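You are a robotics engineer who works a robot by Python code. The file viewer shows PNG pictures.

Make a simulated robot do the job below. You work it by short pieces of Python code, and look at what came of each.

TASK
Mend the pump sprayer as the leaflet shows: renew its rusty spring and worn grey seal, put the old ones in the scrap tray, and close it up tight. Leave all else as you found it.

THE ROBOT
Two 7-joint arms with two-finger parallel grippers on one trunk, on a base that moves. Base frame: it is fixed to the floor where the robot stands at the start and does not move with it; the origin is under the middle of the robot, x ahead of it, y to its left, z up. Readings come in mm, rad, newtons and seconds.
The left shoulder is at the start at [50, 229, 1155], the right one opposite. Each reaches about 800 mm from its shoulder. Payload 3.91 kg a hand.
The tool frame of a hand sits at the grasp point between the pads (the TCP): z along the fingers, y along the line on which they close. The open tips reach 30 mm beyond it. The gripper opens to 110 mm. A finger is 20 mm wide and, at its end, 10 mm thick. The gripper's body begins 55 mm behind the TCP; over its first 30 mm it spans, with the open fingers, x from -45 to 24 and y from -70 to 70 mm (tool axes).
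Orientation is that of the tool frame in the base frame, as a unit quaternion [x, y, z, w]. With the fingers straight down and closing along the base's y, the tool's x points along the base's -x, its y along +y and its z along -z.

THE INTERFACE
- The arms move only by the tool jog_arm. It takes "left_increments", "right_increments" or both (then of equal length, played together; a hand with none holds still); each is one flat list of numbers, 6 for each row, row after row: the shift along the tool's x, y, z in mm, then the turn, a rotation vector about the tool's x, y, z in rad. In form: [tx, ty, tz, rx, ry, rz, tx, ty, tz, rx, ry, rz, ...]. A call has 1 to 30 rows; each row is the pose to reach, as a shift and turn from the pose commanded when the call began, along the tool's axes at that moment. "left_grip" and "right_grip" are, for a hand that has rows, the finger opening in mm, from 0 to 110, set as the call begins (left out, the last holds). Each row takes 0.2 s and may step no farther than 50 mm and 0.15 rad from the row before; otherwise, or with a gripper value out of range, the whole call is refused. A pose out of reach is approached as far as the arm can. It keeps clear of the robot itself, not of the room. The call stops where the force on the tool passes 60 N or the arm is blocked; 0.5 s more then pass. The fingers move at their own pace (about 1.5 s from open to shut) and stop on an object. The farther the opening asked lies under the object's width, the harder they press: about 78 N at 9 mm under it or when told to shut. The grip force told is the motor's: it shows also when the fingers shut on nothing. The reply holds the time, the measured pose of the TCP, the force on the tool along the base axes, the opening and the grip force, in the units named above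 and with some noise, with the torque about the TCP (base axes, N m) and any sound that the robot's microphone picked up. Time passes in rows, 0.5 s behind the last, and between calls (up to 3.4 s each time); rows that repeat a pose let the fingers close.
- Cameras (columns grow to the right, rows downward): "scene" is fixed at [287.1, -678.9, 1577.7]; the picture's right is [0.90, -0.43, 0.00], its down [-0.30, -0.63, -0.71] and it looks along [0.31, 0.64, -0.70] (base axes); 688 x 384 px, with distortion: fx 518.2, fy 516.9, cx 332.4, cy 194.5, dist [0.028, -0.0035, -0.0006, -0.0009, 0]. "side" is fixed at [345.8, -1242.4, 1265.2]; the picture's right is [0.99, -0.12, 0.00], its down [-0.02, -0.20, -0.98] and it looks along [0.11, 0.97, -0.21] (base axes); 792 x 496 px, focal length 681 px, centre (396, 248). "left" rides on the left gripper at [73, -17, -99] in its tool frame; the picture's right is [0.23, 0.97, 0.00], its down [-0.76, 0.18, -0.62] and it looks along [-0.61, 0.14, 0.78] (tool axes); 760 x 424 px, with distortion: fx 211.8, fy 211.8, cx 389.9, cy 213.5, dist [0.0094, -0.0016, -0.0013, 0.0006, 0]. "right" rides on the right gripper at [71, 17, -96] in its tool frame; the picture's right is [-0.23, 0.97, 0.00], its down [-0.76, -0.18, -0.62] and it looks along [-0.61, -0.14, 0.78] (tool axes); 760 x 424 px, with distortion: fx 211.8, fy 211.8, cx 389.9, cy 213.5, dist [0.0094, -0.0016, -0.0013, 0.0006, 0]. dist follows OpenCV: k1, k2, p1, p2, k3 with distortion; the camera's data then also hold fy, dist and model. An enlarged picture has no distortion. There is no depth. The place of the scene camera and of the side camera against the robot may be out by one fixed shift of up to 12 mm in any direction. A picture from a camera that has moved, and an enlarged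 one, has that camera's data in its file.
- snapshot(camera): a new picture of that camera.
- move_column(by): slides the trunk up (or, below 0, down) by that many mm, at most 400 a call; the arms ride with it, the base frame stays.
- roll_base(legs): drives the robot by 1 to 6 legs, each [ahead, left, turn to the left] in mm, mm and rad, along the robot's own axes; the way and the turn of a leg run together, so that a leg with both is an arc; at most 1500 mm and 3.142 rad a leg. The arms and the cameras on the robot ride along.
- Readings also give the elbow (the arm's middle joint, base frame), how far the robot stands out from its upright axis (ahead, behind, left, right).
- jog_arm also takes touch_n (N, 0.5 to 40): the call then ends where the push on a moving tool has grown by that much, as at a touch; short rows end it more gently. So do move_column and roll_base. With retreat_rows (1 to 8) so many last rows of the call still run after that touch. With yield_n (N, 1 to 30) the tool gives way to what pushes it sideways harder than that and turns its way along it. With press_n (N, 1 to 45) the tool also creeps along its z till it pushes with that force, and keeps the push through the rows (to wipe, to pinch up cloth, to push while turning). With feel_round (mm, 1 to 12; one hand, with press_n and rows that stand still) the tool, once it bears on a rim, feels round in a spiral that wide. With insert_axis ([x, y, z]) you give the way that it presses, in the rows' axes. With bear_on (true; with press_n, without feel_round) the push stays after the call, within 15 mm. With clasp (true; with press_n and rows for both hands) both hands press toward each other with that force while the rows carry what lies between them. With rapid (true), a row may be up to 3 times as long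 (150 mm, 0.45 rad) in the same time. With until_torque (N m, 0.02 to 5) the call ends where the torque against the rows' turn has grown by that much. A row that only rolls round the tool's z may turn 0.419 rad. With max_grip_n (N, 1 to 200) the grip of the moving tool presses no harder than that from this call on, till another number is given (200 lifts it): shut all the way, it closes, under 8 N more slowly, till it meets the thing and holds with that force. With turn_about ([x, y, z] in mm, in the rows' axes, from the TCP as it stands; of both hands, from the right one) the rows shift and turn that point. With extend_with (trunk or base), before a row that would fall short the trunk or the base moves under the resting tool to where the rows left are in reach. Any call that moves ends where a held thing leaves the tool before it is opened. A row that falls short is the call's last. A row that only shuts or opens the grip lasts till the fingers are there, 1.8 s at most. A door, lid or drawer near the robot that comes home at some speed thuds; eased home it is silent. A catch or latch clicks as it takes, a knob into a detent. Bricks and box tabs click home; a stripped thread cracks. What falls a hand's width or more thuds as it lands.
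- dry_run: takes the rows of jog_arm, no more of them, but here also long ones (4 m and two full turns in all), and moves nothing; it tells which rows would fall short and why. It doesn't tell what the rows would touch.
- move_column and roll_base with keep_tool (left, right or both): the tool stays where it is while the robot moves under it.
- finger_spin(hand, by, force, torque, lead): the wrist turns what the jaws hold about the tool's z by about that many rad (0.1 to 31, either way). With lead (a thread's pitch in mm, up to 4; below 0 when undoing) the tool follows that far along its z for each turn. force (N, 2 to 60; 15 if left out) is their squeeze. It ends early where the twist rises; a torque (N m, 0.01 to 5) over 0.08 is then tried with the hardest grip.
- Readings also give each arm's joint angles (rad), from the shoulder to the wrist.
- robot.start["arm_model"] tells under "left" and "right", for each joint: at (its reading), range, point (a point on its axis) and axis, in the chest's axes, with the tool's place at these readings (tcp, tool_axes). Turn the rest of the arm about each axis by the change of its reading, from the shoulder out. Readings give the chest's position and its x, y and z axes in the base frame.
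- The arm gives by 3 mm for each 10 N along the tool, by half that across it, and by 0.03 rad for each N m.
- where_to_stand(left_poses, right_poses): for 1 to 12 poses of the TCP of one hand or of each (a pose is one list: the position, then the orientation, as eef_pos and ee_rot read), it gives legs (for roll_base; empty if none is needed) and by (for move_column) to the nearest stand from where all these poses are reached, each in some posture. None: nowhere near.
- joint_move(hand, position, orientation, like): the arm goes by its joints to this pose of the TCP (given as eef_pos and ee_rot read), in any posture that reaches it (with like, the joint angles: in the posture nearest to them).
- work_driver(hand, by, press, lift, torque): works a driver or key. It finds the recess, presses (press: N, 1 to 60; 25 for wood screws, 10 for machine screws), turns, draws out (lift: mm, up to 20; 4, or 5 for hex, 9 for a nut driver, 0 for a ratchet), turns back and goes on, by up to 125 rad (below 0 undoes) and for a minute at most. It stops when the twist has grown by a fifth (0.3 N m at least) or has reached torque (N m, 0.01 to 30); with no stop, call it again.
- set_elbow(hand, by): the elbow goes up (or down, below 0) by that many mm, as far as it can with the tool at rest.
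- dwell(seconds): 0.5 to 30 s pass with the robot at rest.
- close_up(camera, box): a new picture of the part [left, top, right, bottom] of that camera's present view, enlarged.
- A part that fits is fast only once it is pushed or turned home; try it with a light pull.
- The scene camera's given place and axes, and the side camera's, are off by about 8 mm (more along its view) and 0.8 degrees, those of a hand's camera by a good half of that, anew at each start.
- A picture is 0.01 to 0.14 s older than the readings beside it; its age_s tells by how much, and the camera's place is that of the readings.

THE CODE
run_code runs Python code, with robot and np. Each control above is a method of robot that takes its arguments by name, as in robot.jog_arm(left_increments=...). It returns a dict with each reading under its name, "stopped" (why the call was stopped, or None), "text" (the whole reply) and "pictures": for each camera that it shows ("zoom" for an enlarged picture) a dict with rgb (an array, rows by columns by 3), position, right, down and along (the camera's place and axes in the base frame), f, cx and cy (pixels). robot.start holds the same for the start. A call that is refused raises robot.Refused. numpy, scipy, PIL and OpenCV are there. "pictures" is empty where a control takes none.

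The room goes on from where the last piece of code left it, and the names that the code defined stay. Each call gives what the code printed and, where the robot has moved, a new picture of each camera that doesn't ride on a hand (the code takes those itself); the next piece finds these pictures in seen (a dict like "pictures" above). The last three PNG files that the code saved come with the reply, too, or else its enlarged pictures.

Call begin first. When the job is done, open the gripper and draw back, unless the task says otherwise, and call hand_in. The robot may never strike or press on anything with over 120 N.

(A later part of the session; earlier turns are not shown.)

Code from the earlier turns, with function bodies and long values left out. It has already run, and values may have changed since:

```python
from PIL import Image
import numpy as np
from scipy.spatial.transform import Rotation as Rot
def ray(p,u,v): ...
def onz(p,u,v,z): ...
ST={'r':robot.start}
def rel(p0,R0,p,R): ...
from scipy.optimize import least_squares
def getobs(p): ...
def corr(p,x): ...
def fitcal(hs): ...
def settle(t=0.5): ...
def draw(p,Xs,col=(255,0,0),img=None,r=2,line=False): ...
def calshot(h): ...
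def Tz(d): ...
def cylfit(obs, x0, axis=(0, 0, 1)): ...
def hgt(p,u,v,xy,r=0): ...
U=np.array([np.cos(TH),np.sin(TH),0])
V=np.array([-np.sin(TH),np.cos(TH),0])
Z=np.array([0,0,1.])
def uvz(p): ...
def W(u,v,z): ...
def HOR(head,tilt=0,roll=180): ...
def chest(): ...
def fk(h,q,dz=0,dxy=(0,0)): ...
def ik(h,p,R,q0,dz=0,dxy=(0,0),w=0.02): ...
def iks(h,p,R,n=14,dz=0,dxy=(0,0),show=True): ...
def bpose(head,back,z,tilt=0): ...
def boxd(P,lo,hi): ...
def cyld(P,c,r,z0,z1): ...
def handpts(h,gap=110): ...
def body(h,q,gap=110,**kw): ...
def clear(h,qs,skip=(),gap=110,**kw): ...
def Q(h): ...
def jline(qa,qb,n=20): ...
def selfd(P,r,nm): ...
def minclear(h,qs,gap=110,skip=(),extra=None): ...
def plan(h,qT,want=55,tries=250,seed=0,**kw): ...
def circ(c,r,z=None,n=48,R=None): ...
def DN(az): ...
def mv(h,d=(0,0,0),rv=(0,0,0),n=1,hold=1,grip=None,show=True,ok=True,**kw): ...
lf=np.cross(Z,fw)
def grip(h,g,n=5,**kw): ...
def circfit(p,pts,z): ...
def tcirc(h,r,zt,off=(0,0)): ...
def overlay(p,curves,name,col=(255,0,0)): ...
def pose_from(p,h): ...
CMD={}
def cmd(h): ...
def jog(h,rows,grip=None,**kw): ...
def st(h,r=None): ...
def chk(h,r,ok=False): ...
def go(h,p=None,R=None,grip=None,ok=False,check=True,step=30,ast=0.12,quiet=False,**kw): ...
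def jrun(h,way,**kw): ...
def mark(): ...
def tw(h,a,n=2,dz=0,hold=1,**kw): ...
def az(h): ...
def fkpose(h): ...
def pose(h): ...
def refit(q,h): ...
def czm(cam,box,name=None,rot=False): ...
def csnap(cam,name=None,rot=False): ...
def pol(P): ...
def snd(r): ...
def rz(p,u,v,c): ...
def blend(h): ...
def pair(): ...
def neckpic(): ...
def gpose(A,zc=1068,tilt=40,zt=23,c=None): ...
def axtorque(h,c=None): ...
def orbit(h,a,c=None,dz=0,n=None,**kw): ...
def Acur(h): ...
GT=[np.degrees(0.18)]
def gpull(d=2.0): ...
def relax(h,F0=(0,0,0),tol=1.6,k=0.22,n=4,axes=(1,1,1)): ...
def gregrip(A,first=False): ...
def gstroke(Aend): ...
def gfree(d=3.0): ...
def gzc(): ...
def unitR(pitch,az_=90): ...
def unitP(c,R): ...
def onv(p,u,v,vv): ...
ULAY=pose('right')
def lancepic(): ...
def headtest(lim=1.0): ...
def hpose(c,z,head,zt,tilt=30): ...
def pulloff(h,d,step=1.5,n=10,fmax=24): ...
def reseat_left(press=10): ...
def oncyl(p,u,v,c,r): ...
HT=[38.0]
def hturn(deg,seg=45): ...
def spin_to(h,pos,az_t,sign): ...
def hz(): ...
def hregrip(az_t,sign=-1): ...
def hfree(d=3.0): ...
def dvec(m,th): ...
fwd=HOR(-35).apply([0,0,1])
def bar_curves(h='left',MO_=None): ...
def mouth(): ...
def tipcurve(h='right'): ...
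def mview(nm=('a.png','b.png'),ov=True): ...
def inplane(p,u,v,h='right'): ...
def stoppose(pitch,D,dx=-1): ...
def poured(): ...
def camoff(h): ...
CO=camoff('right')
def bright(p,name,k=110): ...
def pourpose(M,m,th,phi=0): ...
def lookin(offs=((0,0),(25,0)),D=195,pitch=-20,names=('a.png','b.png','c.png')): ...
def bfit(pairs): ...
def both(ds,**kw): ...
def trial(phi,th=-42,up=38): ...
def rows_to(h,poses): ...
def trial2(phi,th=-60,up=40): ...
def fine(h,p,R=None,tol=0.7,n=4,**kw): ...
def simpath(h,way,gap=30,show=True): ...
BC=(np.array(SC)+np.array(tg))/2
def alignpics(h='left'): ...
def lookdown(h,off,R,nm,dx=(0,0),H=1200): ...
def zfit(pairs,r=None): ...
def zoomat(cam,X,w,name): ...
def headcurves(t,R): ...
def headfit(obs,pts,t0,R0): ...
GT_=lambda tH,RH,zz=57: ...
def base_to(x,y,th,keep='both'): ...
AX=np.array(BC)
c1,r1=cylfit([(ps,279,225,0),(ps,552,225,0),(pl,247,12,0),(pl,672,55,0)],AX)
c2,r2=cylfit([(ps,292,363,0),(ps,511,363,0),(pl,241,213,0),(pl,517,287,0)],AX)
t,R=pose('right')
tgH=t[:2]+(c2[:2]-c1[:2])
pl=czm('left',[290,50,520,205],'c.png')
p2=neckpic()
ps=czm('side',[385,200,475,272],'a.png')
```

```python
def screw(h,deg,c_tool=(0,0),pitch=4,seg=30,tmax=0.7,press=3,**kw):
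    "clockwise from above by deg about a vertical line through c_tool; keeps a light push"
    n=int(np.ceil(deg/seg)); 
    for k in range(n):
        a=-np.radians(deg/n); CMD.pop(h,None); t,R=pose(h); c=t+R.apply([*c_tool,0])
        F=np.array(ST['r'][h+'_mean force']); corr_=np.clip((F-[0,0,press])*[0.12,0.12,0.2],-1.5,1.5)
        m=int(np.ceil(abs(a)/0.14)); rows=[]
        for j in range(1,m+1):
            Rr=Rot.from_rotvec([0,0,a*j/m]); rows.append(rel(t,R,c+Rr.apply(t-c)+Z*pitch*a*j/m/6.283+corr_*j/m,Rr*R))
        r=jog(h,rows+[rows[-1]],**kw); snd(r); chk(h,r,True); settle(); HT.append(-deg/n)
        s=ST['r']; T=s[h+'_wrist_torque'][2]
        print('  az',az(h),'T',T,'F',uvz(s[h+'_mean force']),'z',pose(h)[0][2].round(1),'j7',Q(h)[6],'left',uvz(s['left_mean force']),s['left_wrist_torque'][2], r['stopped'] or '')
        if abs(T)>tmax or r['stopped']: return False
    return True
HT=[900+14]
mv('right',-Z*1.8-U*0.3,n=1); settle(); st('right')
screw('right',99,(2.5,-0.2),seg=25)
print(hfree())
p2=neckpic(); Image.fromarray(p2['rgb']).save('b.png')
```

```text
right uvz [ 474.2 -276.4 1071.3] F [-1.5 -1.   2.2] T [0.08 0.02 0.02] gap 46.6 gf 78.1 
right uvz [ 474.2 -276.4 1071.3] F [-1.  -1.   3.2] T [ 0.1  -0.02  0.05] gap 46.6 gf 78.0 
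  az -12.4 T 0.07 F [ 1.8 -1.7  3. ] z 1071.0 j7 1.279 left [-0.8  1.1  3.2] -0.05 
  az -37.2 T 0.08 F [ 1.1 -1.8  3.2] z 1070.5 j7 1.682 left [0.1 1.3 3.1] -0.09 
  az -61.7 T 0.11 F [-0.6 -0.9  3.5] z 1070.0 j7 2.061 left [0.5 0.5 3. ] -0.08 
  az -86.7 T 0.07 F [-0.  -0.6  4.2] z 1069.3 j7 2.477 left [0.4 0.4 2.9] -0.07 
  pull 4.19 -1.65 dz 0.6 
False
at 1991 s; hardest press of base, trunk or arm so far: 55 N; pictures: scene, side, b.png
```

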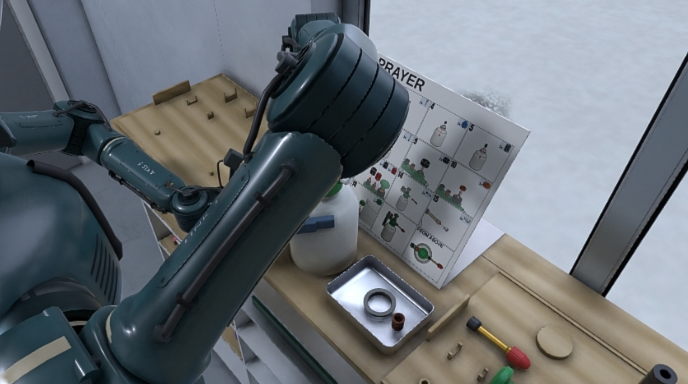

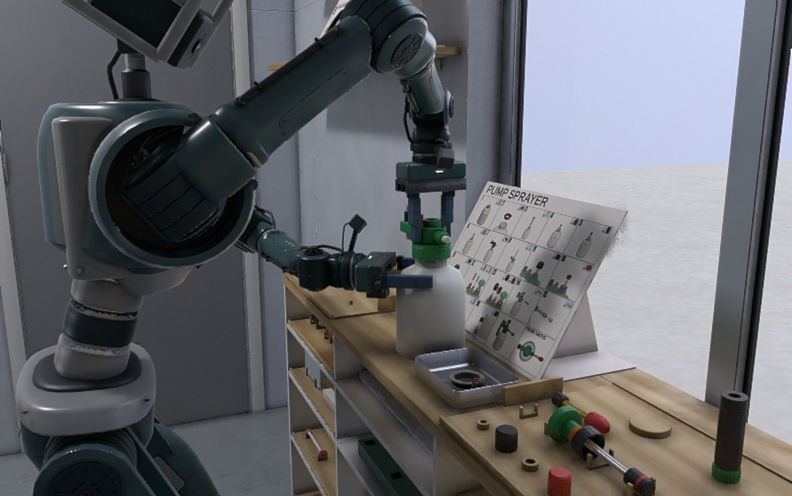

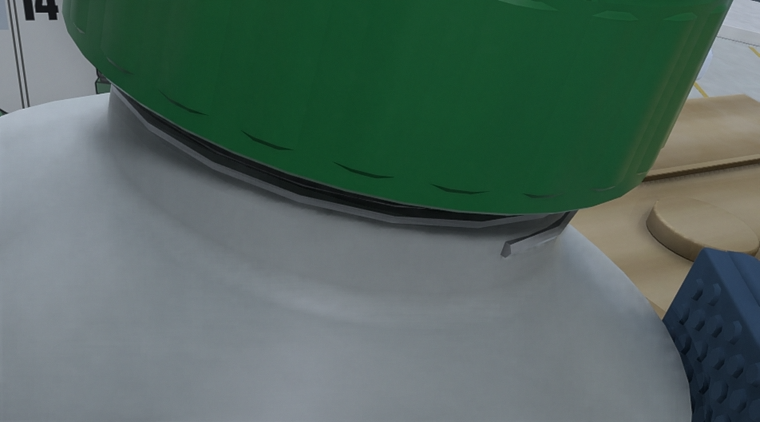

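```python
mv('right',Z*4.5,n=2,show=False); settle(); st('right'); mv('right',-Z*3.5,n=2,show=False); settle(); print(relax('right'))
AX=W(475.5,-275.2,0)[:2]
BARAZ=93.3
hregrip(93.3,sign=1)
screw('right',102,seg=51); BARAZ=(az('right'))%360
hregrip(171.3,sign=1)
screw('right',180,seg=60); BARAZ=(BARAZ-180)%360; print(sum(HT),BARAZ)
p2=neckpic(); Image.fromarray(p2['rgb']).save('b.png')
```

```text
right uvz [ 474.8 -273.8 1070.5] F [ 2.9  0.5 -6.6] T [-0.   -0.15  0.05] gap 46.6 gf 78.2 
[ 1.5  0.4 -0.1]
right uvz [ 475.4 -273.8 1070.3] F [ 0.1 -0.1  0.1] T [0.02 0.   0.  ] gap 62.0 gf 0.0 
right uvz [ 475.5 -275.  1131.8] err [-0.   0.2  0.8] ang 0.002 F [-0.1 -0.2 -0.2] gap 62.0 gf 0.0 elb [ 331. -536. 1299.] 
right uvz [ 475.6 -274.9 1069.2] err [0.1 0.3 0.1] ang 0.003 F [0.2 0.3 0.2] gap 62.0 gf 0.0 elb [ 340. -542. 1273.] 
right uvz [ 475.9 -274.9 1069.3] F [1.1 0.2 1.3] T [-0.03 -0.02  0.01] gap 46.7 gf 78.5 
[ 0.8 -1.7  2.1]
  az 42.7 T 0.03 F [ 1.6 -1.1  0.2] z 1069.1 j7 0.393 left [-0.8  0.3  3.7] -0.06 
  az -8.7 T -0.03 F [ 1.9 -0.5  2.8] z 1068.2 j7 1.255 left [-0.9  0.4  3.8] -0.06 
right uvz [ 475.9 -276.4 1067.4] F [ 0.4 -0.2  0.6] T [ 0.02  0.04 -0.01] gap 62.0 gf 0.0 
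right uvz [ 476.3 -276.1 1130.7] err [ 0.8 -0.9  0.8] ang 0.007 F [0.2 0.4 0. ] gap 62.0 gf 0.0 elb [ 340. -540. 1272.] 
right uvz [ 476.3 -276.5 1069.3] err [ 0.8 -1.3  1.4] ang 0.006 F [ 0.2 -0.2 -0.4] gap 62.0 gf 0.1 elb [ 348. -544. 1244.] 
right uvz [ 476.8 -276.3 1069.5] F [ 0.  -1.7  0.1] T [-0.04 -0.02  0.02] gap 46.9 gf 78.1 
[1.1 0.  0.2]
  az 111.3 T 0.08 F [-2.  -1.7  2. ] z 1068.9 j7 -0.77 left [0.2 0.5 3.9] -0.07 
  az 51.5 T 0.04 F [-0.8 -2.1  2. ] z 1067.4 j7 0.265 left [0.1 0.7 3.5] -0.04 
  az -8.8 T 0.08 F [ 0.8 -0.7  4.6] z 1067.1 j7 1.29 left [-0.1  0.4  3.6] -0.03 
533.0 171.3
at 2046 s; hardest press of base, trunk or arm so far: 55 N; pictures: scene, side, b.png
```

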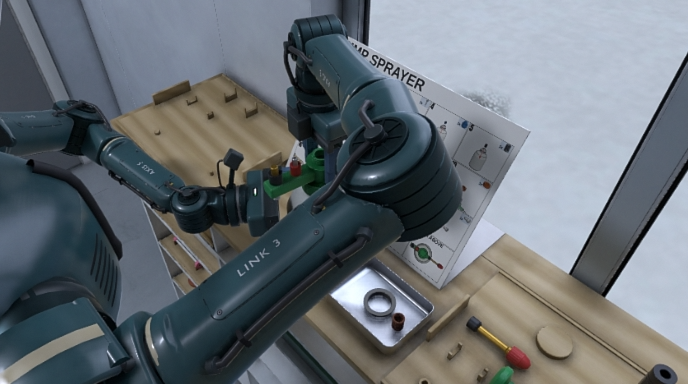

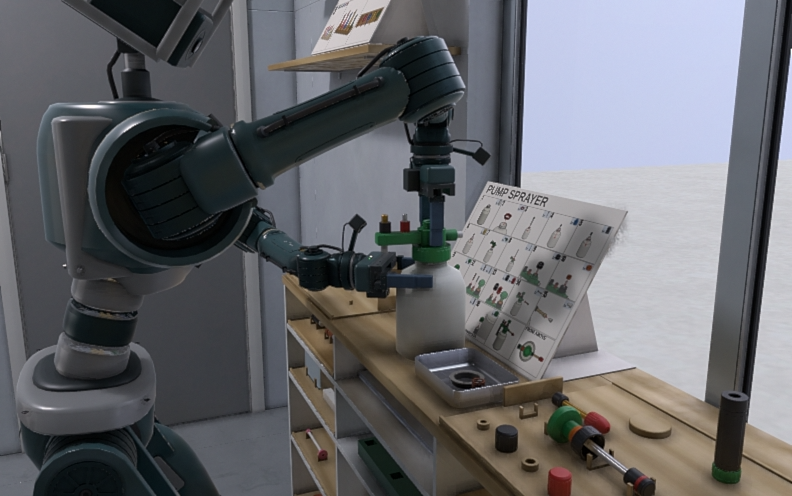

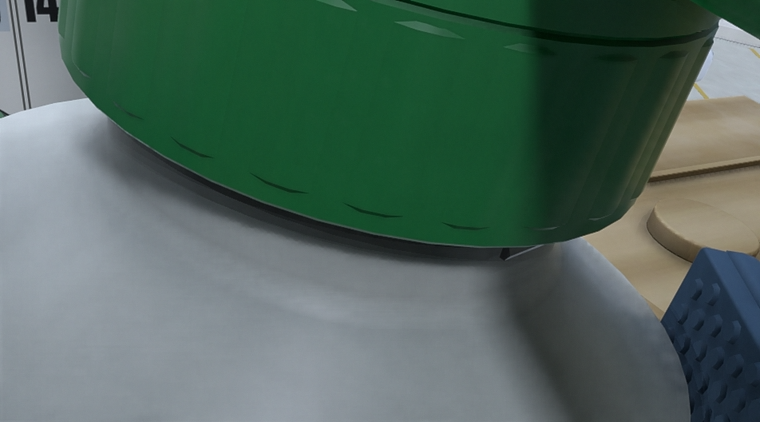

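```python
for k in range(2):
    hregrip(171.3,sign=1)
    if not screw('right',180,seg=60): break
    BARAZ=(BARAZ-180)%360
print(sum(HT),BARAZ); st('left')
p2=neckpic(); Image.fromarray(p2['rgb']).save('b.png')
```

```text
right uvz [ 474.9 -275.1 1067.4] F [ 0.3 -0.1 -0.2] T [-0.   -0.01 -0.03] gap 61.6 gf 0.1 
right uvz [ 476.3 -276.5 1128.2] err [ 0.8 -1.3  0.2] ang 0.002 F [ 0.2  0.1 -0.2] gap 61.6 gf 0.0 elb [ 341. -539. 1265.] 
right uvz [ 476.  -274.7 1065.5] err [ 0.5  0.5 -0.4] ang 0.002 F [ 0.1 -0.  -0.1] gap 61.6 gf 0.0 elb [ 352. -544. 1231.] 
right uvz [ 476.1 -276.5 1066.7] F [-0.3 -2.1 -0. ] T [ 0.02 -0.01  0.  ] gap 46.9 gf 78.4 
[ 0.8 -1.  -0.1]
  az 111.3 T 0.08 F [2.2 1.9 4.2] z 1064.9 j7 -0.75 left [-0.2 -1.2  4.2] -0.07 
  az 51.0 T 0.08 F [1.4 0.7 4.4] z 1063.8 j7 0.286 left [ 0.1 -0.4  4.1] -0.1 
  az -8.9 T 0.06 F [1.6 0.4 3.2] z 1064.4 j7 1.312 left [-0.4  0.3  3.9] -0.07 
right uvz [ 475.8 -276.1 1062.9] F [ 0.2 -0.1  0.3] T [0.01 0.01 0.01] gap 62.0 gf 0.1 
right uvz [ 476.1 -275.4 1126. ] err [ 0.6 -0.2  0.1] ang 0.005 F [0.2 0.1 0.1] gap 62.0 gf 0.1 elb [ 350. -536. 1249.] 
right uvz [ 476.2 -274.7 1064.5] err [0.7 0.5 0.5] ang 0.005 F [-0.1 -0.2 -0.2] gap 62.0 gf 0.1 elb [ 350. -548. 1223.] 
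right uvz [ 475.1 -275.4 1064.4] F [-0.2 -1.   0.1] T [-0.06 -0.03  0.  ] gap 46.8 gf 78.4 
[-0.3 -1.5  0.3]
  az 111.3 T 0.02 F [ 1.1 -0.3  1.8] z 1063.9 j7 -0.738 left [-0.2  0.3  4.3] -0.05 
  az 51.3 T 0.0 F [1.9 0.3 2.5] z 1062.6 j7 0.298 left [-0.2 -0.5  4.7] 0.0 
  az -8.8 T 0.06 F [-0.8 -2.5  2.6] z 1062.1 j7 1.333 left [-0.3  0.9  4.2] -0.06 
173.0 171.3
left uvz [ 461.9 -265.7  984.1] F [-0.3  0.9  4.2] T [-0.11 -0.05 -0.06] gap 105.4 gf 70.2 
at 2095 s; hardest press of base, trunk or arm so far: 55 N; pictures: scene, side, b.png
```

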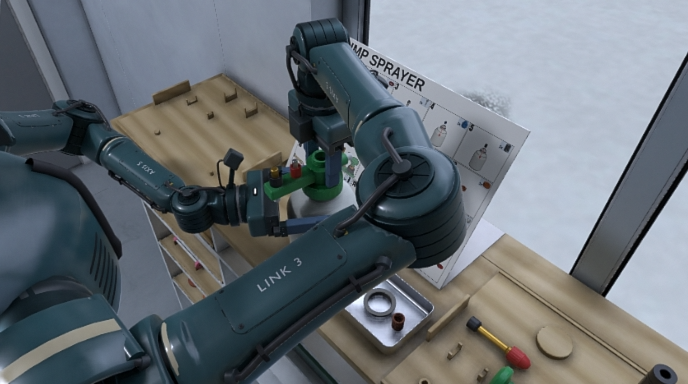

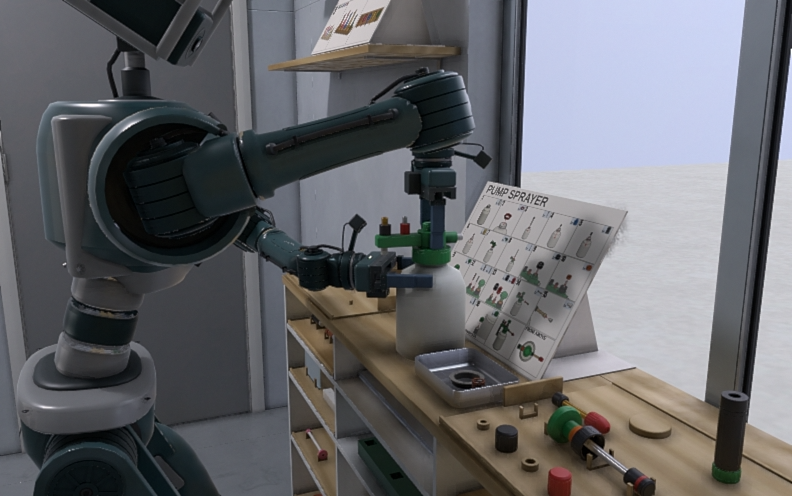

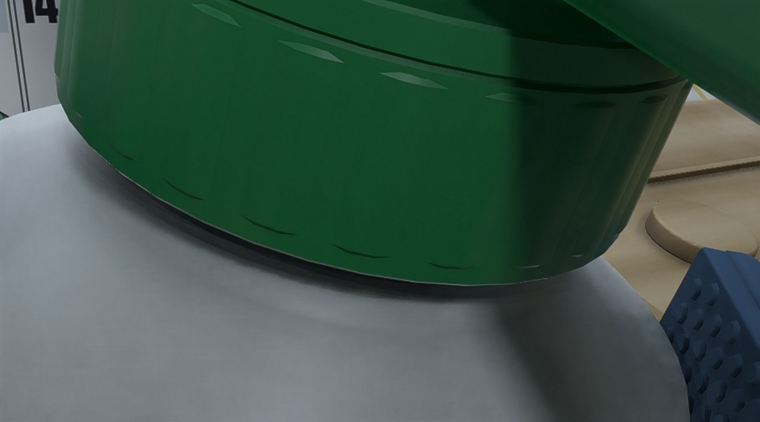

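```python
hregrip(171.3,sign=1)
CMD.pop('left',None); mv('left',-Z*8,n=3); settle(); st('left')
ok=screw('right',130,seg=44,tmax=0.4)
for k in range(12):
    if not screw('right',6,seg=6,tmax=1.15): break
print(sum(HT)); st('left')
p2=neckpic(); Image.fromarray(p2['rgb']).save('b.png')
```

```text
right uvz [ 476.3 -275.2 1060.9] F [ 0.  -0.6  0.7] T [-0.02 -0.   -0.03] gap 62.1 gf 0.1 
right uvz [ 475.6 -276.5 1123.2] err [ 0.1 -1.3 -0.7] ang 0.004 F [-0.5  0.2 -0.3] gap 62.1 gf 0.0 elb [ 350. -542. 1241.] 
right uvz [ 476.9 -275.7 1062.8] err [ 1.4 -0.5  0.9] ang 0.003 F [0.2 0.2 0.1] gap 62.1 gf 0.1 elb [ 354. -548. 1209.] 
right uvz [ 476.5 -275.8 1062.9] F [-0.2 -0.3  0.1] T [-0.03  0.02  0.03] gap 47.1 gf 77.9 
[-0.  -0.7 -0. ]
left uvz [ 461.9 -265.4  984.6] F [-3.4  1.6 20.1] T [-0.05  0.03  0.  ] gap 105.3 gf 68.7 
left uvz [ 461.9 -265.4  984.7] F [-3.5  2.4 19.3] T [-0.03 -0.02  0.06] gap 105.1 gf 69.1 
  az 128.1 T 0.05 F [2.1 0.5 0.2] z 1062.2 j7 -1.025 left [-3.3  2.3 18.7] 0.02 
  az 84.7 T 0.09 F [1.6 1.1 3. ] z 1062.0 j7 -0.274 left [-2.1  1.5 18.4] -0.01 
  az 41.5 T 0.15 F [ 3.7 -0.   3.1] z 1061.2 j7 0.476 left [-2.4  1.9 18.3] -0.09 
  az 35.5 T 0.23 F [ 3.6 -0.7  1. ] z 1061.2 j7 0.581 left [-2.9  1.9 18.1] -0.17 
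  az 29.7 T 0.3 F [ 1.7 -2.4  3.1] z 1061.6 j7 0.679 left [-1.5  2.8 18.6] -0.22 
  az 24.3 T 0.46 F [-0.2 -1.1  3.5] z 1061.0 j7 0.773 left [-0.4  1.5 17.6] -0.33 
  az 18.5 T 0.58 F [ 0.2 -1.7  3.5] z 1061.3 j7 0.873 left [ 0.2  2.2 18. ] -0.43 
  az 12.8 T 0.77 F [ 0.8 -2.1  3.5] z 1060.9 j7 0.972 left [ 0.3  2.3 17.9] -0.64 
  az 6.9 T 0.98 F [ 0.6 -2.5  1.4] z 1060.9 j7 1.075 left [ 1.   2.8 18. ] -0.9 
  az 1.7 T 1.14 F [ 0.2 -3.1  4. ] z 1060.3 j7 1.166 left [ 1.   3.2 17.7] -1.0 
  az -4.2 T 1.36 F [ 0.2 -3.2  5.4] z 1060.5 j7 1.269 left [ 1.3  3.  17.9] -1.3 
-5.000000000000007
left uvz [ 461.9 -266.2  983.9] F [ 1.3  3.  17.9] T [-0.25 -0.13 -1.3 ] gap 105.1 gf 68.8
at 2126 s; hardest press of base, trunk or arm so far: 55 N; pictures: scene, side, b.png
```

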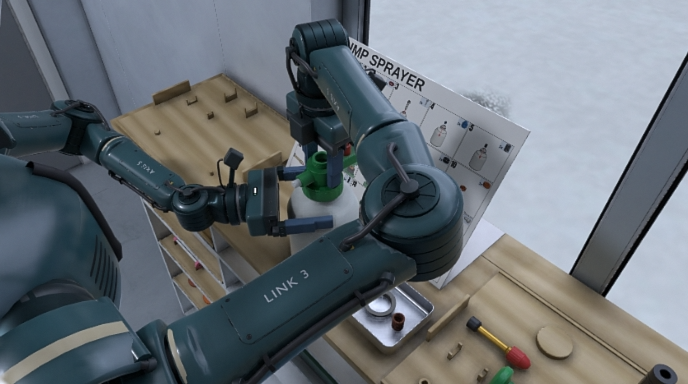

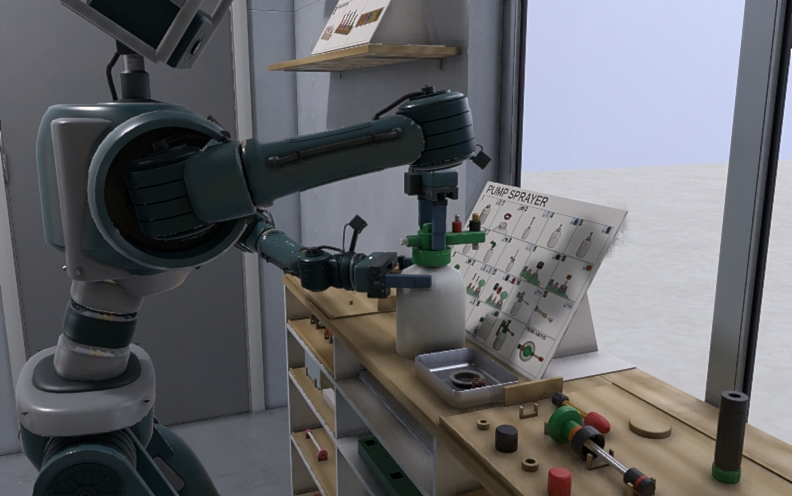

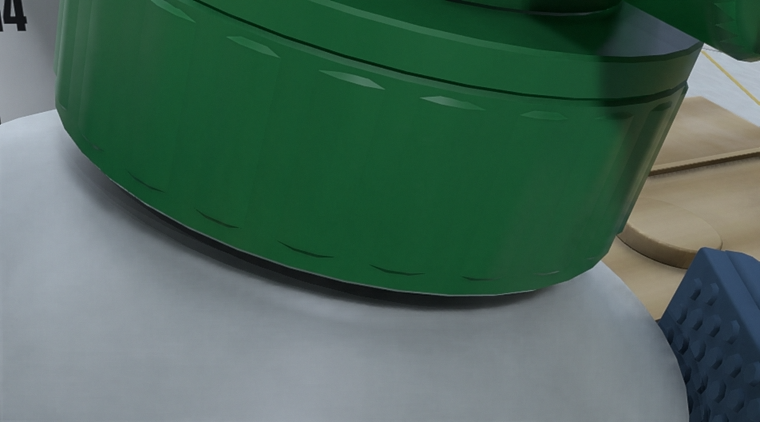

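```python
ims=[czm('right',[330,110,470,250])['rgb']]
for k in range(5):
    ok=screw('right',3,seg=3,tmax=1.8)
    if not ok: break
ims.append(czm('right',[330,110,470,250])['rgb']); Image.fromarray(np.hstack(ims)).save('a.png')
print(sum(HT)); st('left')
p3=neckpic(); Image.fromarray(np.hstack([p2['rgb'],p3['rgb']])).save('b.png')
```

```text
az -6.9 T 1.48 F [-1.5 -4.2  3.2] z 1060.9 j7 1.314 left [ 2.1  3.6 17.8] -1.41 
  az -9.6 T 1.57 F [-3.4 -3.6  3.2] z 1060.5 j7 1.36 left [ 2.6  3.7 17.5] -1.45 
  az -12.4 T 1.68 F [-0.7 -2.5  3.7] z 1061.7 j7 1.41 left [ 2.1  3.4 17.5] -1.59 
  az -15.6 T 1.64 F [-0.4 -0.8  2. ] z 1061.3 j7 1.463 left [ 1.8  3.3 18. ] -1.62 
  az -19.0 T 1.46 F [-1.   0.6  2.9] z 1061.3 j7 1.524 left [ 1.9  2.2 17.8] -1.63 
-20.000000000000007
left uvz [ 461.4 -266.3  984.4] F [ 1.9  2.2 17.8] T [-0.2  -0.11 -1.63] gap 105.1 gf 68.7
at 2131 s; hardest press of base, trunk or arm so far: 55 N; pictures: scene, side, a.png, b.png
```

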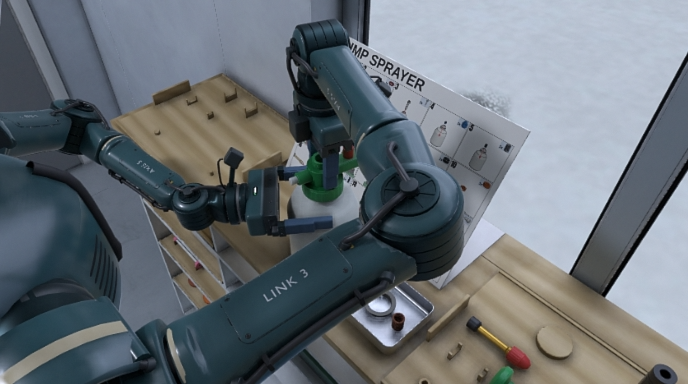

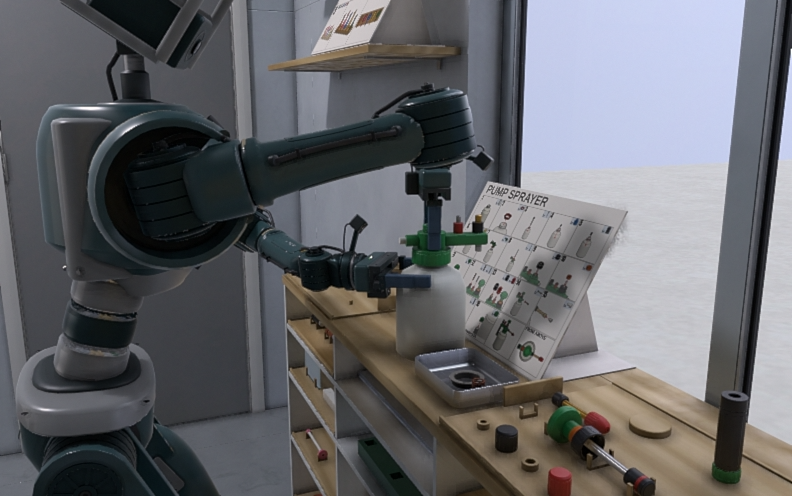

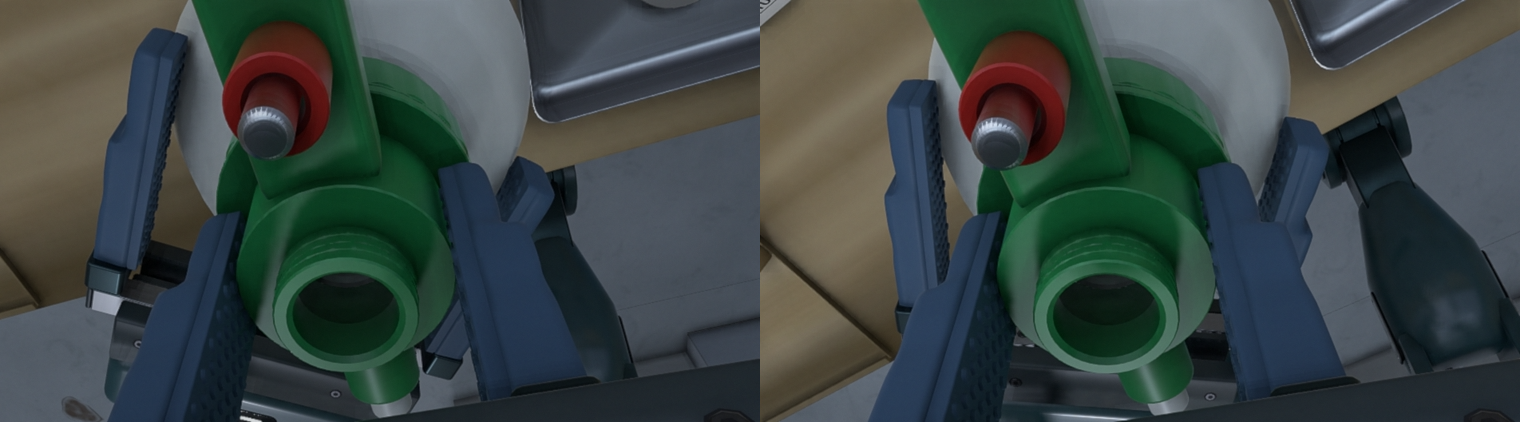

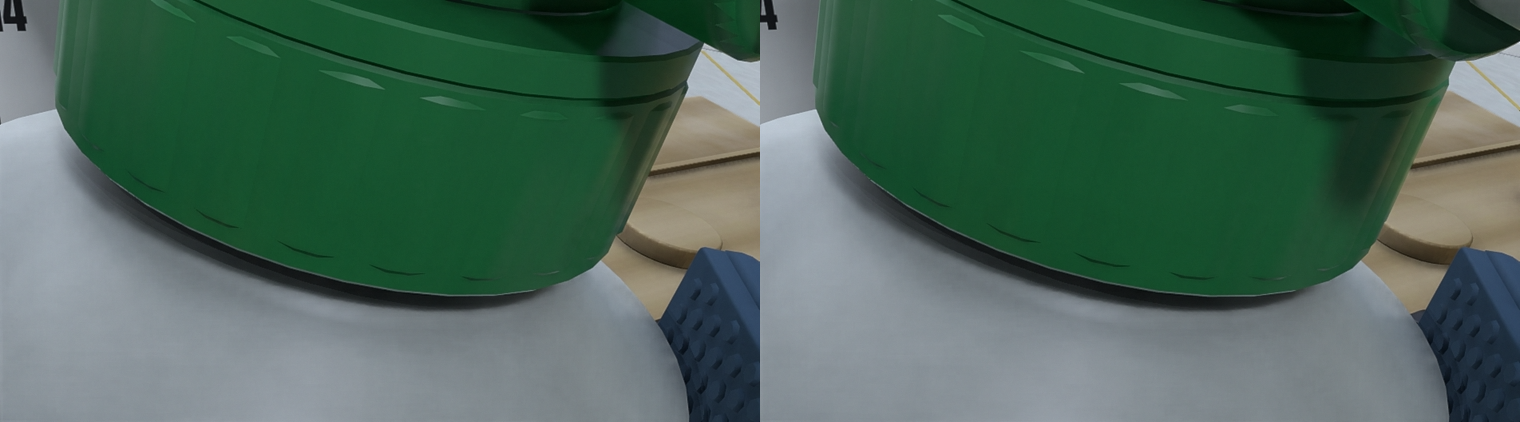

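```python
for k in range(4):
    T=ST['r']['right_wrist_torque'][2]
    if abs(T)<0.15: break
    CMD.pop('right',None); tw('right',min(0.05,T*0.04),n=1); settle(); print(ST['r']['right_wrist_torque'][2],ST['r']['left_wrist_torque'][2],az('right'))
grip('right',64,n=4); CMD.pop('right',None)
go('right',[*AX,1130],DN(-15),step=12)
go('right',[*AX,1140],DN(80),step=25)
R=DN(150); go('right',np.array([*AX,1245])-R.apply(CO),R,step=20)
HP=zoomat('right',np.array([*AX,1060])+U*20,220,'a.png')
ps=czm('side',[385,200,495,280],'b.png'); st('left')
for nm in ['ULAY','GOUT','LLAY','LPOS','HLAY','HPOS','BLAY','BPOS','RLAY','RPOS']:
    v=globals()[nm]; print(nm,uvz(v[0]),'z',uvz(v[1].apply([0,0,100])),'x',uvz(v[1].apply([100,0,0])))
print(GT)
```

```text
0.67 -0.88 -18.1
0.29 -0.5 -17.4
0.11 -0.3 -17.1
right uvz [ 477.8 -279.5 1058.3] F [-0.4  0.1  0.3] T [0.02 0.02 0.02] gap 63.4 gf 0.1 
right uvz [ 474.8 -273.1 1132.7] err [-0.7  2.1  2.7] ang 0.008 F [-0.1 -0.1  0.2] gap 63.4 gf 0.1 elb [ 342. -534. 1273.] 
right uvz [ 476.6 -275.6 1138.9] err [ 1.1 -0.4 -1.1] ang 0.003 F [-0.3 -0.   0.4] gap 63.4 gf 0.1 elb [ 347. -537. 1260.] 
right uvz [ 533.4 -331.4 1134.2] err [-0.3  0.7 -2.1] ang 0.008 F [-0.1 -0.1 -0.2] gap 63.4 gf 0.0 elb [ 346. -554. 1249.] 
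left uvz [ 462.8 -265.9  984.1] F [-0.6 -2.1 17.9] T [-0.17 -0.09 -0.07] gap 105.1 gf 68.5 
ULAY [ 489.1 -666.3  884.2] z [ -0.  -57.1 -82.1] x [  0.   82.1 -57.1]
GOUT [ 467.  -288.8 1096.2] z [ 25.3  72.1 -64.5] x [21.5 60.8 76.4]
LLAY [ 547.2 -566.1  876. ] z [  -0.1    0.  -100. ] x [ -0.4 100.    0. ]
LPOS [ 413.3 -274.4 1059.4] z [  -0.3   -0.  -100. ] x [100.   -2.5  -0.3]
HLAY [ 589.7 -786.8  934.2] z [ 85.3  14.9 -50. ] x [49.2  8.6 86.6]
HPOS [ 554.5 -295.3 1018.4] z [  7.9  86.2 -50. ] x [ 4.2 49.8 86.6]
BLAY [ 412.  -623.   882.4] z [   0.5    0.1 -100. ] x [ -0.7 100.    0.1]
BPOS [ 557.9 -278.1 1096.7] z [  -0.1   -0.7 -100. ] x [100.   -1.6  -0.1]
RLAY [ 412.2 -735.4  883.1] z [   0.4    0.1 -100. ] x [ -0.2 100.    0.1]
RPOS [ 522.3 -276.7 1097.4] z [   0.2    0.1 -100. ] x [100.   -2.1   0.2]
[np.float64(10.313240312354818), np.float64(40.25567923943589), np.float64(70.19132530433242), np.float64(39.70070057822764), np.float64(38.89666139902704), np.float64(38.81660910240788), np.float64(38.76552502183486), np.float64(39.0017096283259), np.float64(39.26078124200422), np.float64(39.02953495749824), np.float64(39.37779776207884), np.float64(39.025842665895595), np.float64(39.30697606938938), np.float64(39.37731086630333), np.float64(39.381063722454456), np.float64(38.96446484590126), np.float64(39.07003891150606), np.float64(39.197311391339355), 10, np.float64(44.24649399869284), np.float64(44.12076197993315), np.float64(44.16344214278965), np.float64(44.36967230399836), np.float64(43.94367652547123), np.float64(44.30763482985901), np.float64(46.08675393460254), np.float64(46.30658998962639), np.float64(46.617762844399635)]
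at 2146 s; hardest press of base, trunk or arm so far: 55 N; pictures: scene, side, a.png, b.png
```

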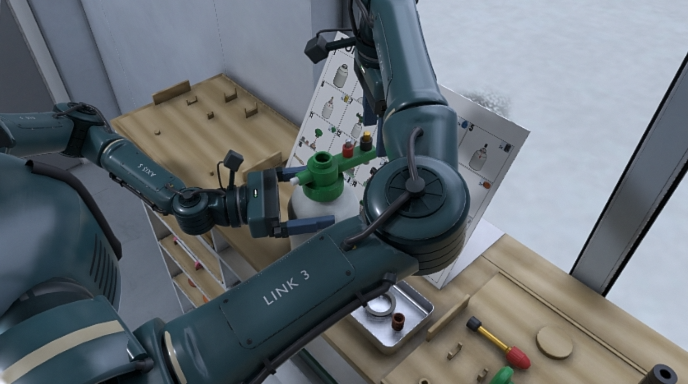

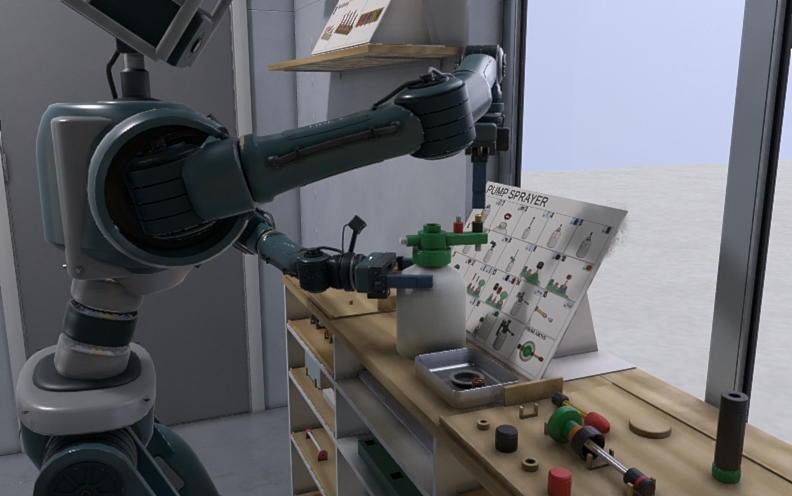

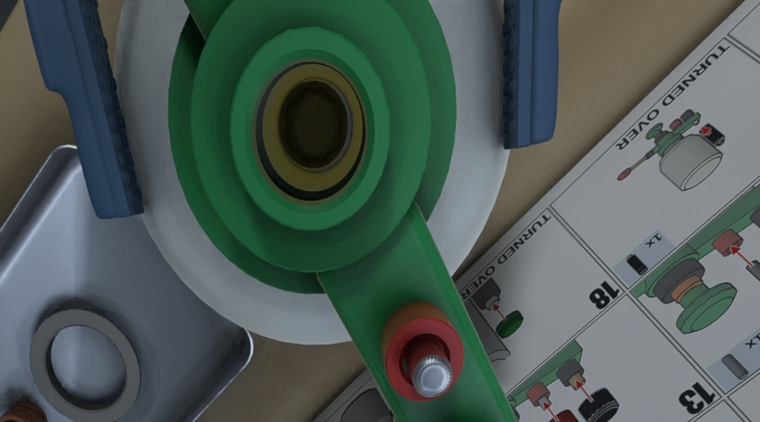

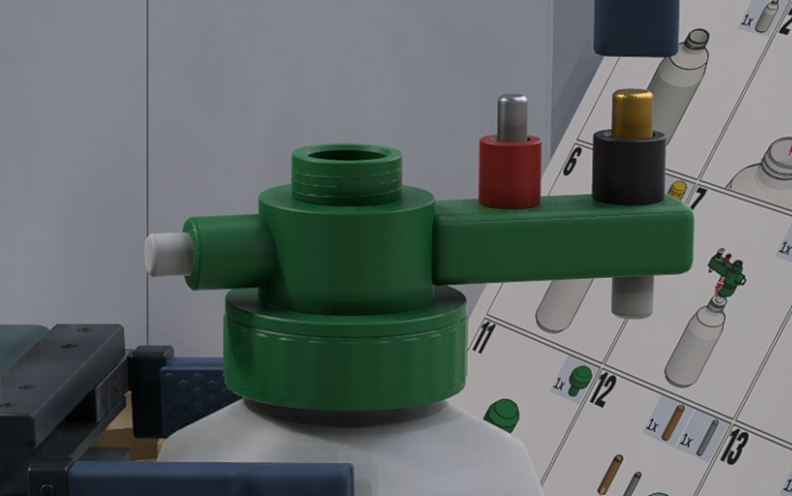

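```python
x,e=circfit(HP,[(310,28),(230,130),(390,128),(312,231),(252,60),(368,60),(255,197),(367,197)],1068); print(uvz([*x[:2],1068]),x[2],e); AXH=x[:2]
gp=onz(HP,432,377,1081.5); print('grey pin',uvz(gp),'bar az',np.degrees(np.arctan2(*(uvz(gp)[:2]-uvz([*AXH,0])[:2])[::-1])))
go('right',W(480,-480,1130),DN(110),step=25)
go('right',W(489,-690,985),DN(90),step=25,grip=56); print(Q('right'))
UC=W(489,-690,865)
U1=zoomat('right',UC,330,'a.png'); U2=zoomat('side',UC,150,'b.png')
go('right',W(440,-690,975),DN(20),step=25)
U3=zoomat('right',UC,300,'c.png')
```

```text
[ 476.1 -277.3 1068. ] 14.9 0.3
grey pin [ 522.  -286.2 1081.5] bar az -10.973467837912414
right uvz [ 481.2 -480.  1129.7] err [ 1.2  0.  -0.3] ang 0.002 F [ 0.2  0.2 -0.2] gap 63.4 gf 0.0 elb [ 279. -687. 1239.] 
right uvz [ 487.5 -690.2  983. ] err [-1.5 -0.2 -2. ] ang 0.006 F [-0.1  0.2  0.1] gap 55.8 gf 0.2 elb [ 197. -763. 1178.] 
[ 1.604  1.15  -1.628  1.452 -1.55   1.55  -1.267]
right uvz [ 441.  -691.5  976.5] err [ 1.  -1.5  1.5] ang 0.004 F [-0.1 -0.4  0.6] gap 55.8 gf 0.0 elb [ 156. -782. 1171.]
at 2154 s; hardest press of base, trunk or arm so far: 55 N; pictures: scene, side, a.png, b.png, c.png
```

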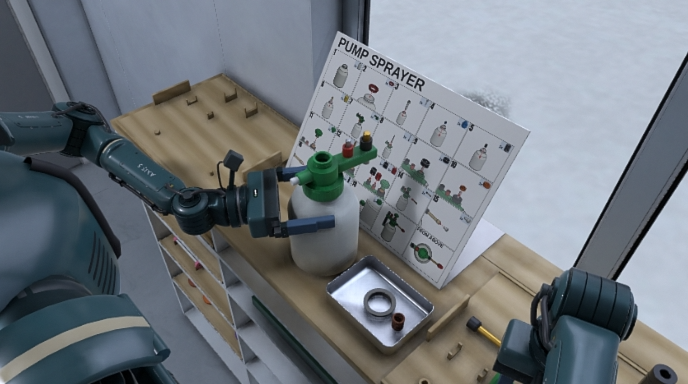

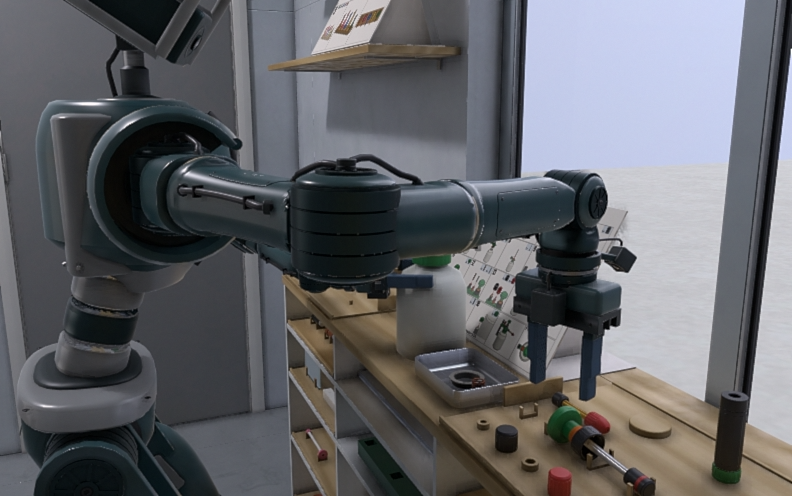

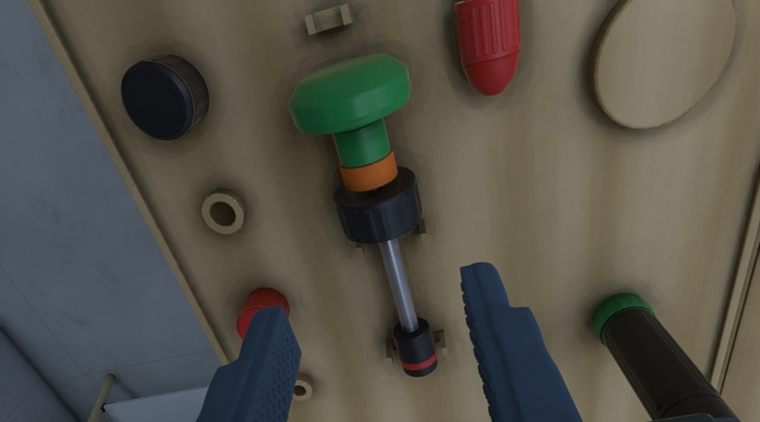

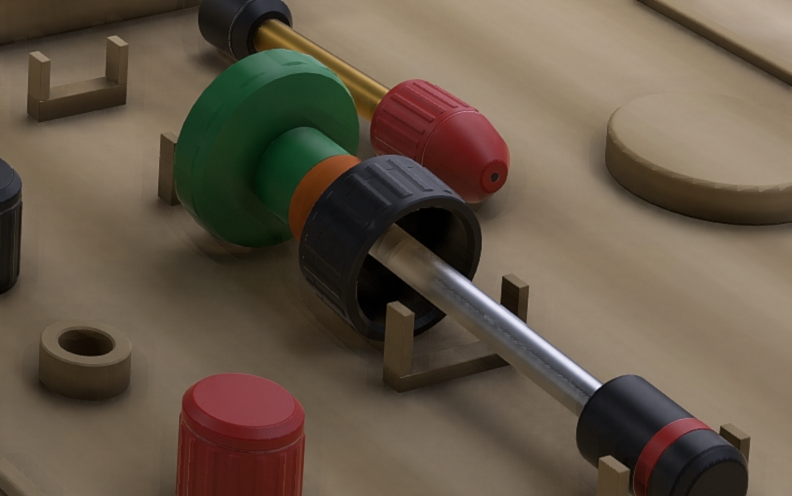

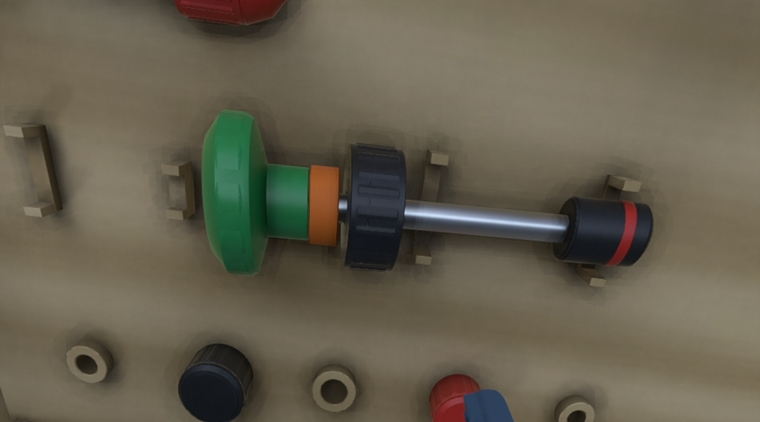

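```python
def linefit(views,p0,d0_):
    def res(x):
        p=p0+U*x[0]+Z*x[1]; d=d0_+U*x[2]+Z*x[3]; out=[]
        for q,L in views:
            for uv in L:
                o,r_=ray(q,*uv); n=np.cross(r_,d); n/=np.linalg.norm(n); out.append((p-o)@n)
        return out
    s=least_squares(res,[0,0,0,0]); x=s.x; d=d0_+U*x[2]+Z*x[3]; return p0+U*x[0]+Z*x[1],d/np.linalg.norm(d),s.fun.round(1)
pU,dU,rs=linefit([(U1,[(388,243),(410,328),(360,140)]),(U2,[(395,246),(590,398),(490,320)]),(U3,[(408,212),(565,228),(290,203)])],W(489,-680,868),V)
print(uvz(pU),uvz(dU*100),rs)
def online(q,uv,p,d):
    o,r_=ray(q,*uv); A=np.column_stack([d,-r_]); s=np.linalg.lstsq(A,o-p,rcond=None)[0]; return p+d*s[0]
g1=online(U3,(375,143),pU,dU); g2=online(U3,(369,269),pU,dU); print(uvz(g1),uvz(g2),uvz(online(U3,(650,236),pU,dU)),uvz(online(U3,(202,193),pU,dU)))
GC=(g1+g2)/2; pit=np.degrees(np.arcsin(dU[2])); azu=np.degrees(np.arctan2(dU@V,dU@U)); print(pit,azu)
Ru=unitR(pit,azu); pu=unitP(GC,Ru); print(uvz(pu),uvz(ULAY[0]))
zt_=Ru.apply([0,0,1])
go('right',pu-zt_*40+Z*50,Ru,step=20,ast=0.1)
go('right',pu-zt_*35,Ru,step=10,touch_n=3)
a=czm('right',[310,100,470,240],'a.png'); b=zoomat('side',GC,150,'b.png')
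```

```text
[ 488.2 -680.   867.3] [-2.4 99.7  7.4] [ 0.   0.3  0.3 -0.   0.  -0.  -0.6 -0.1  0. ]
[ 488.3 -685.6  866.9] [ 488.4 -686.5  866.8] [ 490.9 -791.7  859. ] [ 486.9 -627.6  871.2]
4.263865803941504 91.38271670876786
[ 488.1 -674.3  883.1] [ 489.1 -666.3  884.2]
right uvz [ 487.4 -651.4  966.1] err [-0.1 -0.5  0.5] ang 0.001 F [-0.1  0.1  0.1] gap 55.8 gf 0.1 elb [ 258. -721. 1186.] 
right uvz [ 488.7 -654.2  911.4] err [ 1.1 -0.2 -0.1] ang 0.002 F [-0.2 -0.   0.1] gap 55.8 gf 0.1 elb [ 262. -716. 1165.]
at 2161 s; hardest press of base, trunk or arm so far: 55 N; pictures: scene, side, a.png, b.png
```

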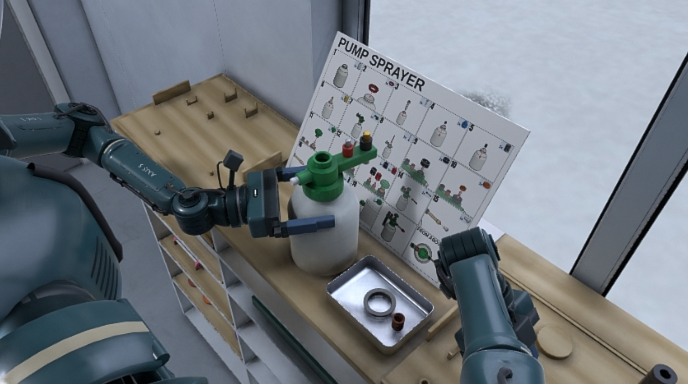

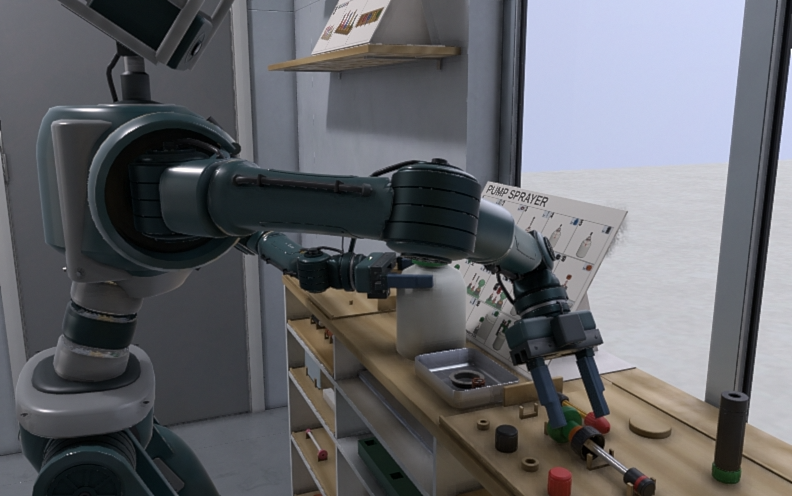

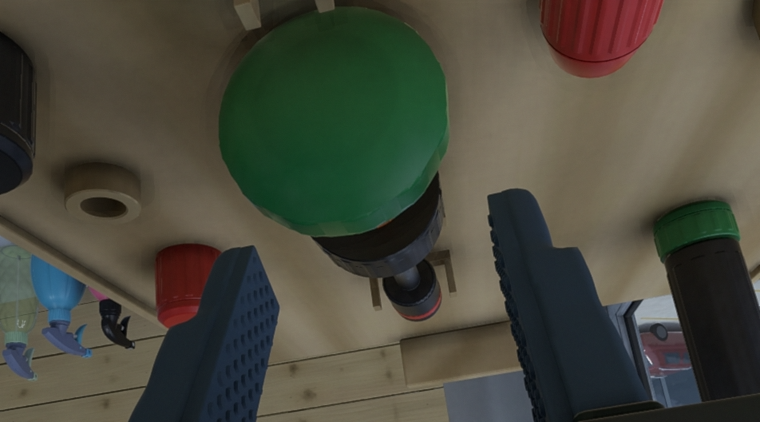

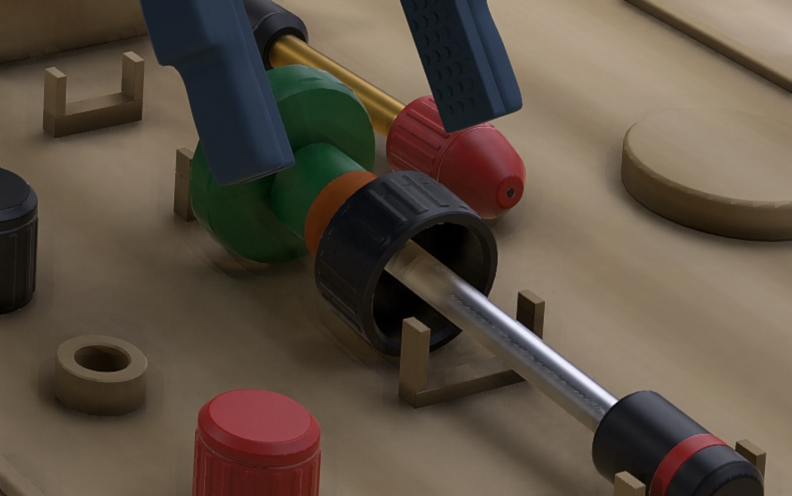

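```python
GC2=GC+dU*6.0; pu=unitP(GC2,Ru)
go('right',pu-zt_*20,Ru,step=6,touch_n=2.5)
go('right',pu,Ru,step=4,touch_n=2.5); fine('right',pu,tol=0.9)
a=czm('right',[310,100,470,240],'a.png')
grip('right',25,n=7); settle(); st('right'); print(relax('right'))
CMD.pop('right',None); t,R=pose('right')
go('right',t+Z*25,R,step=5,touch_n=5,ok=True)
a=czm('right',[310,100,470,240],'b.png'); b=zoomat('side',GC+Z*25-V*20,190,'c.png')
```

```text
right uvz [ 487.5 -657.   900.2] err [-0.1 -0.3  0.4] ang 0.002 F [ 0.  -0.3  0.4] gap 55.8 gf 0.0 elb [ 261. -713. 1160.] 
right uvz [ 489.1 -668.8  884.1] err [ 1.2 -0.4  0.6] ang 0.002 F [ 0.  -0.4  0.1] gap 55.8 gf 0.1 elb [ 261. -718. 1155.] 
right fine [ 487.2 -668.2  884.4] err [-0.7  0.2  0.8]
right uvz [ 487.4 -668.3  884.6] F [ 0.1  0.1 -0.2] T [-0.05  0.03 -0.03] gap 36.8 gf 78.2 
right uvz [ 487.4 -668.2  884.6] F [-0.   0.1  0. ] T [0.   0.01 0.01] gap 36.8 gf 77.8 
[-0.   0.1  0. ]
right uvz [ 485.8 -668.5  907.4] err [-1.6 -0.3 -2.1] ang 0.001 F [ 0.7  0.1 -0.5] gap 36.8 gf 78.0 elb [ 256. -723. 1165.]
at 2171 s; hardest press of base, trunk or arm so far: 55 N; pictures: scene, side, a.png, b.png, c.png
```

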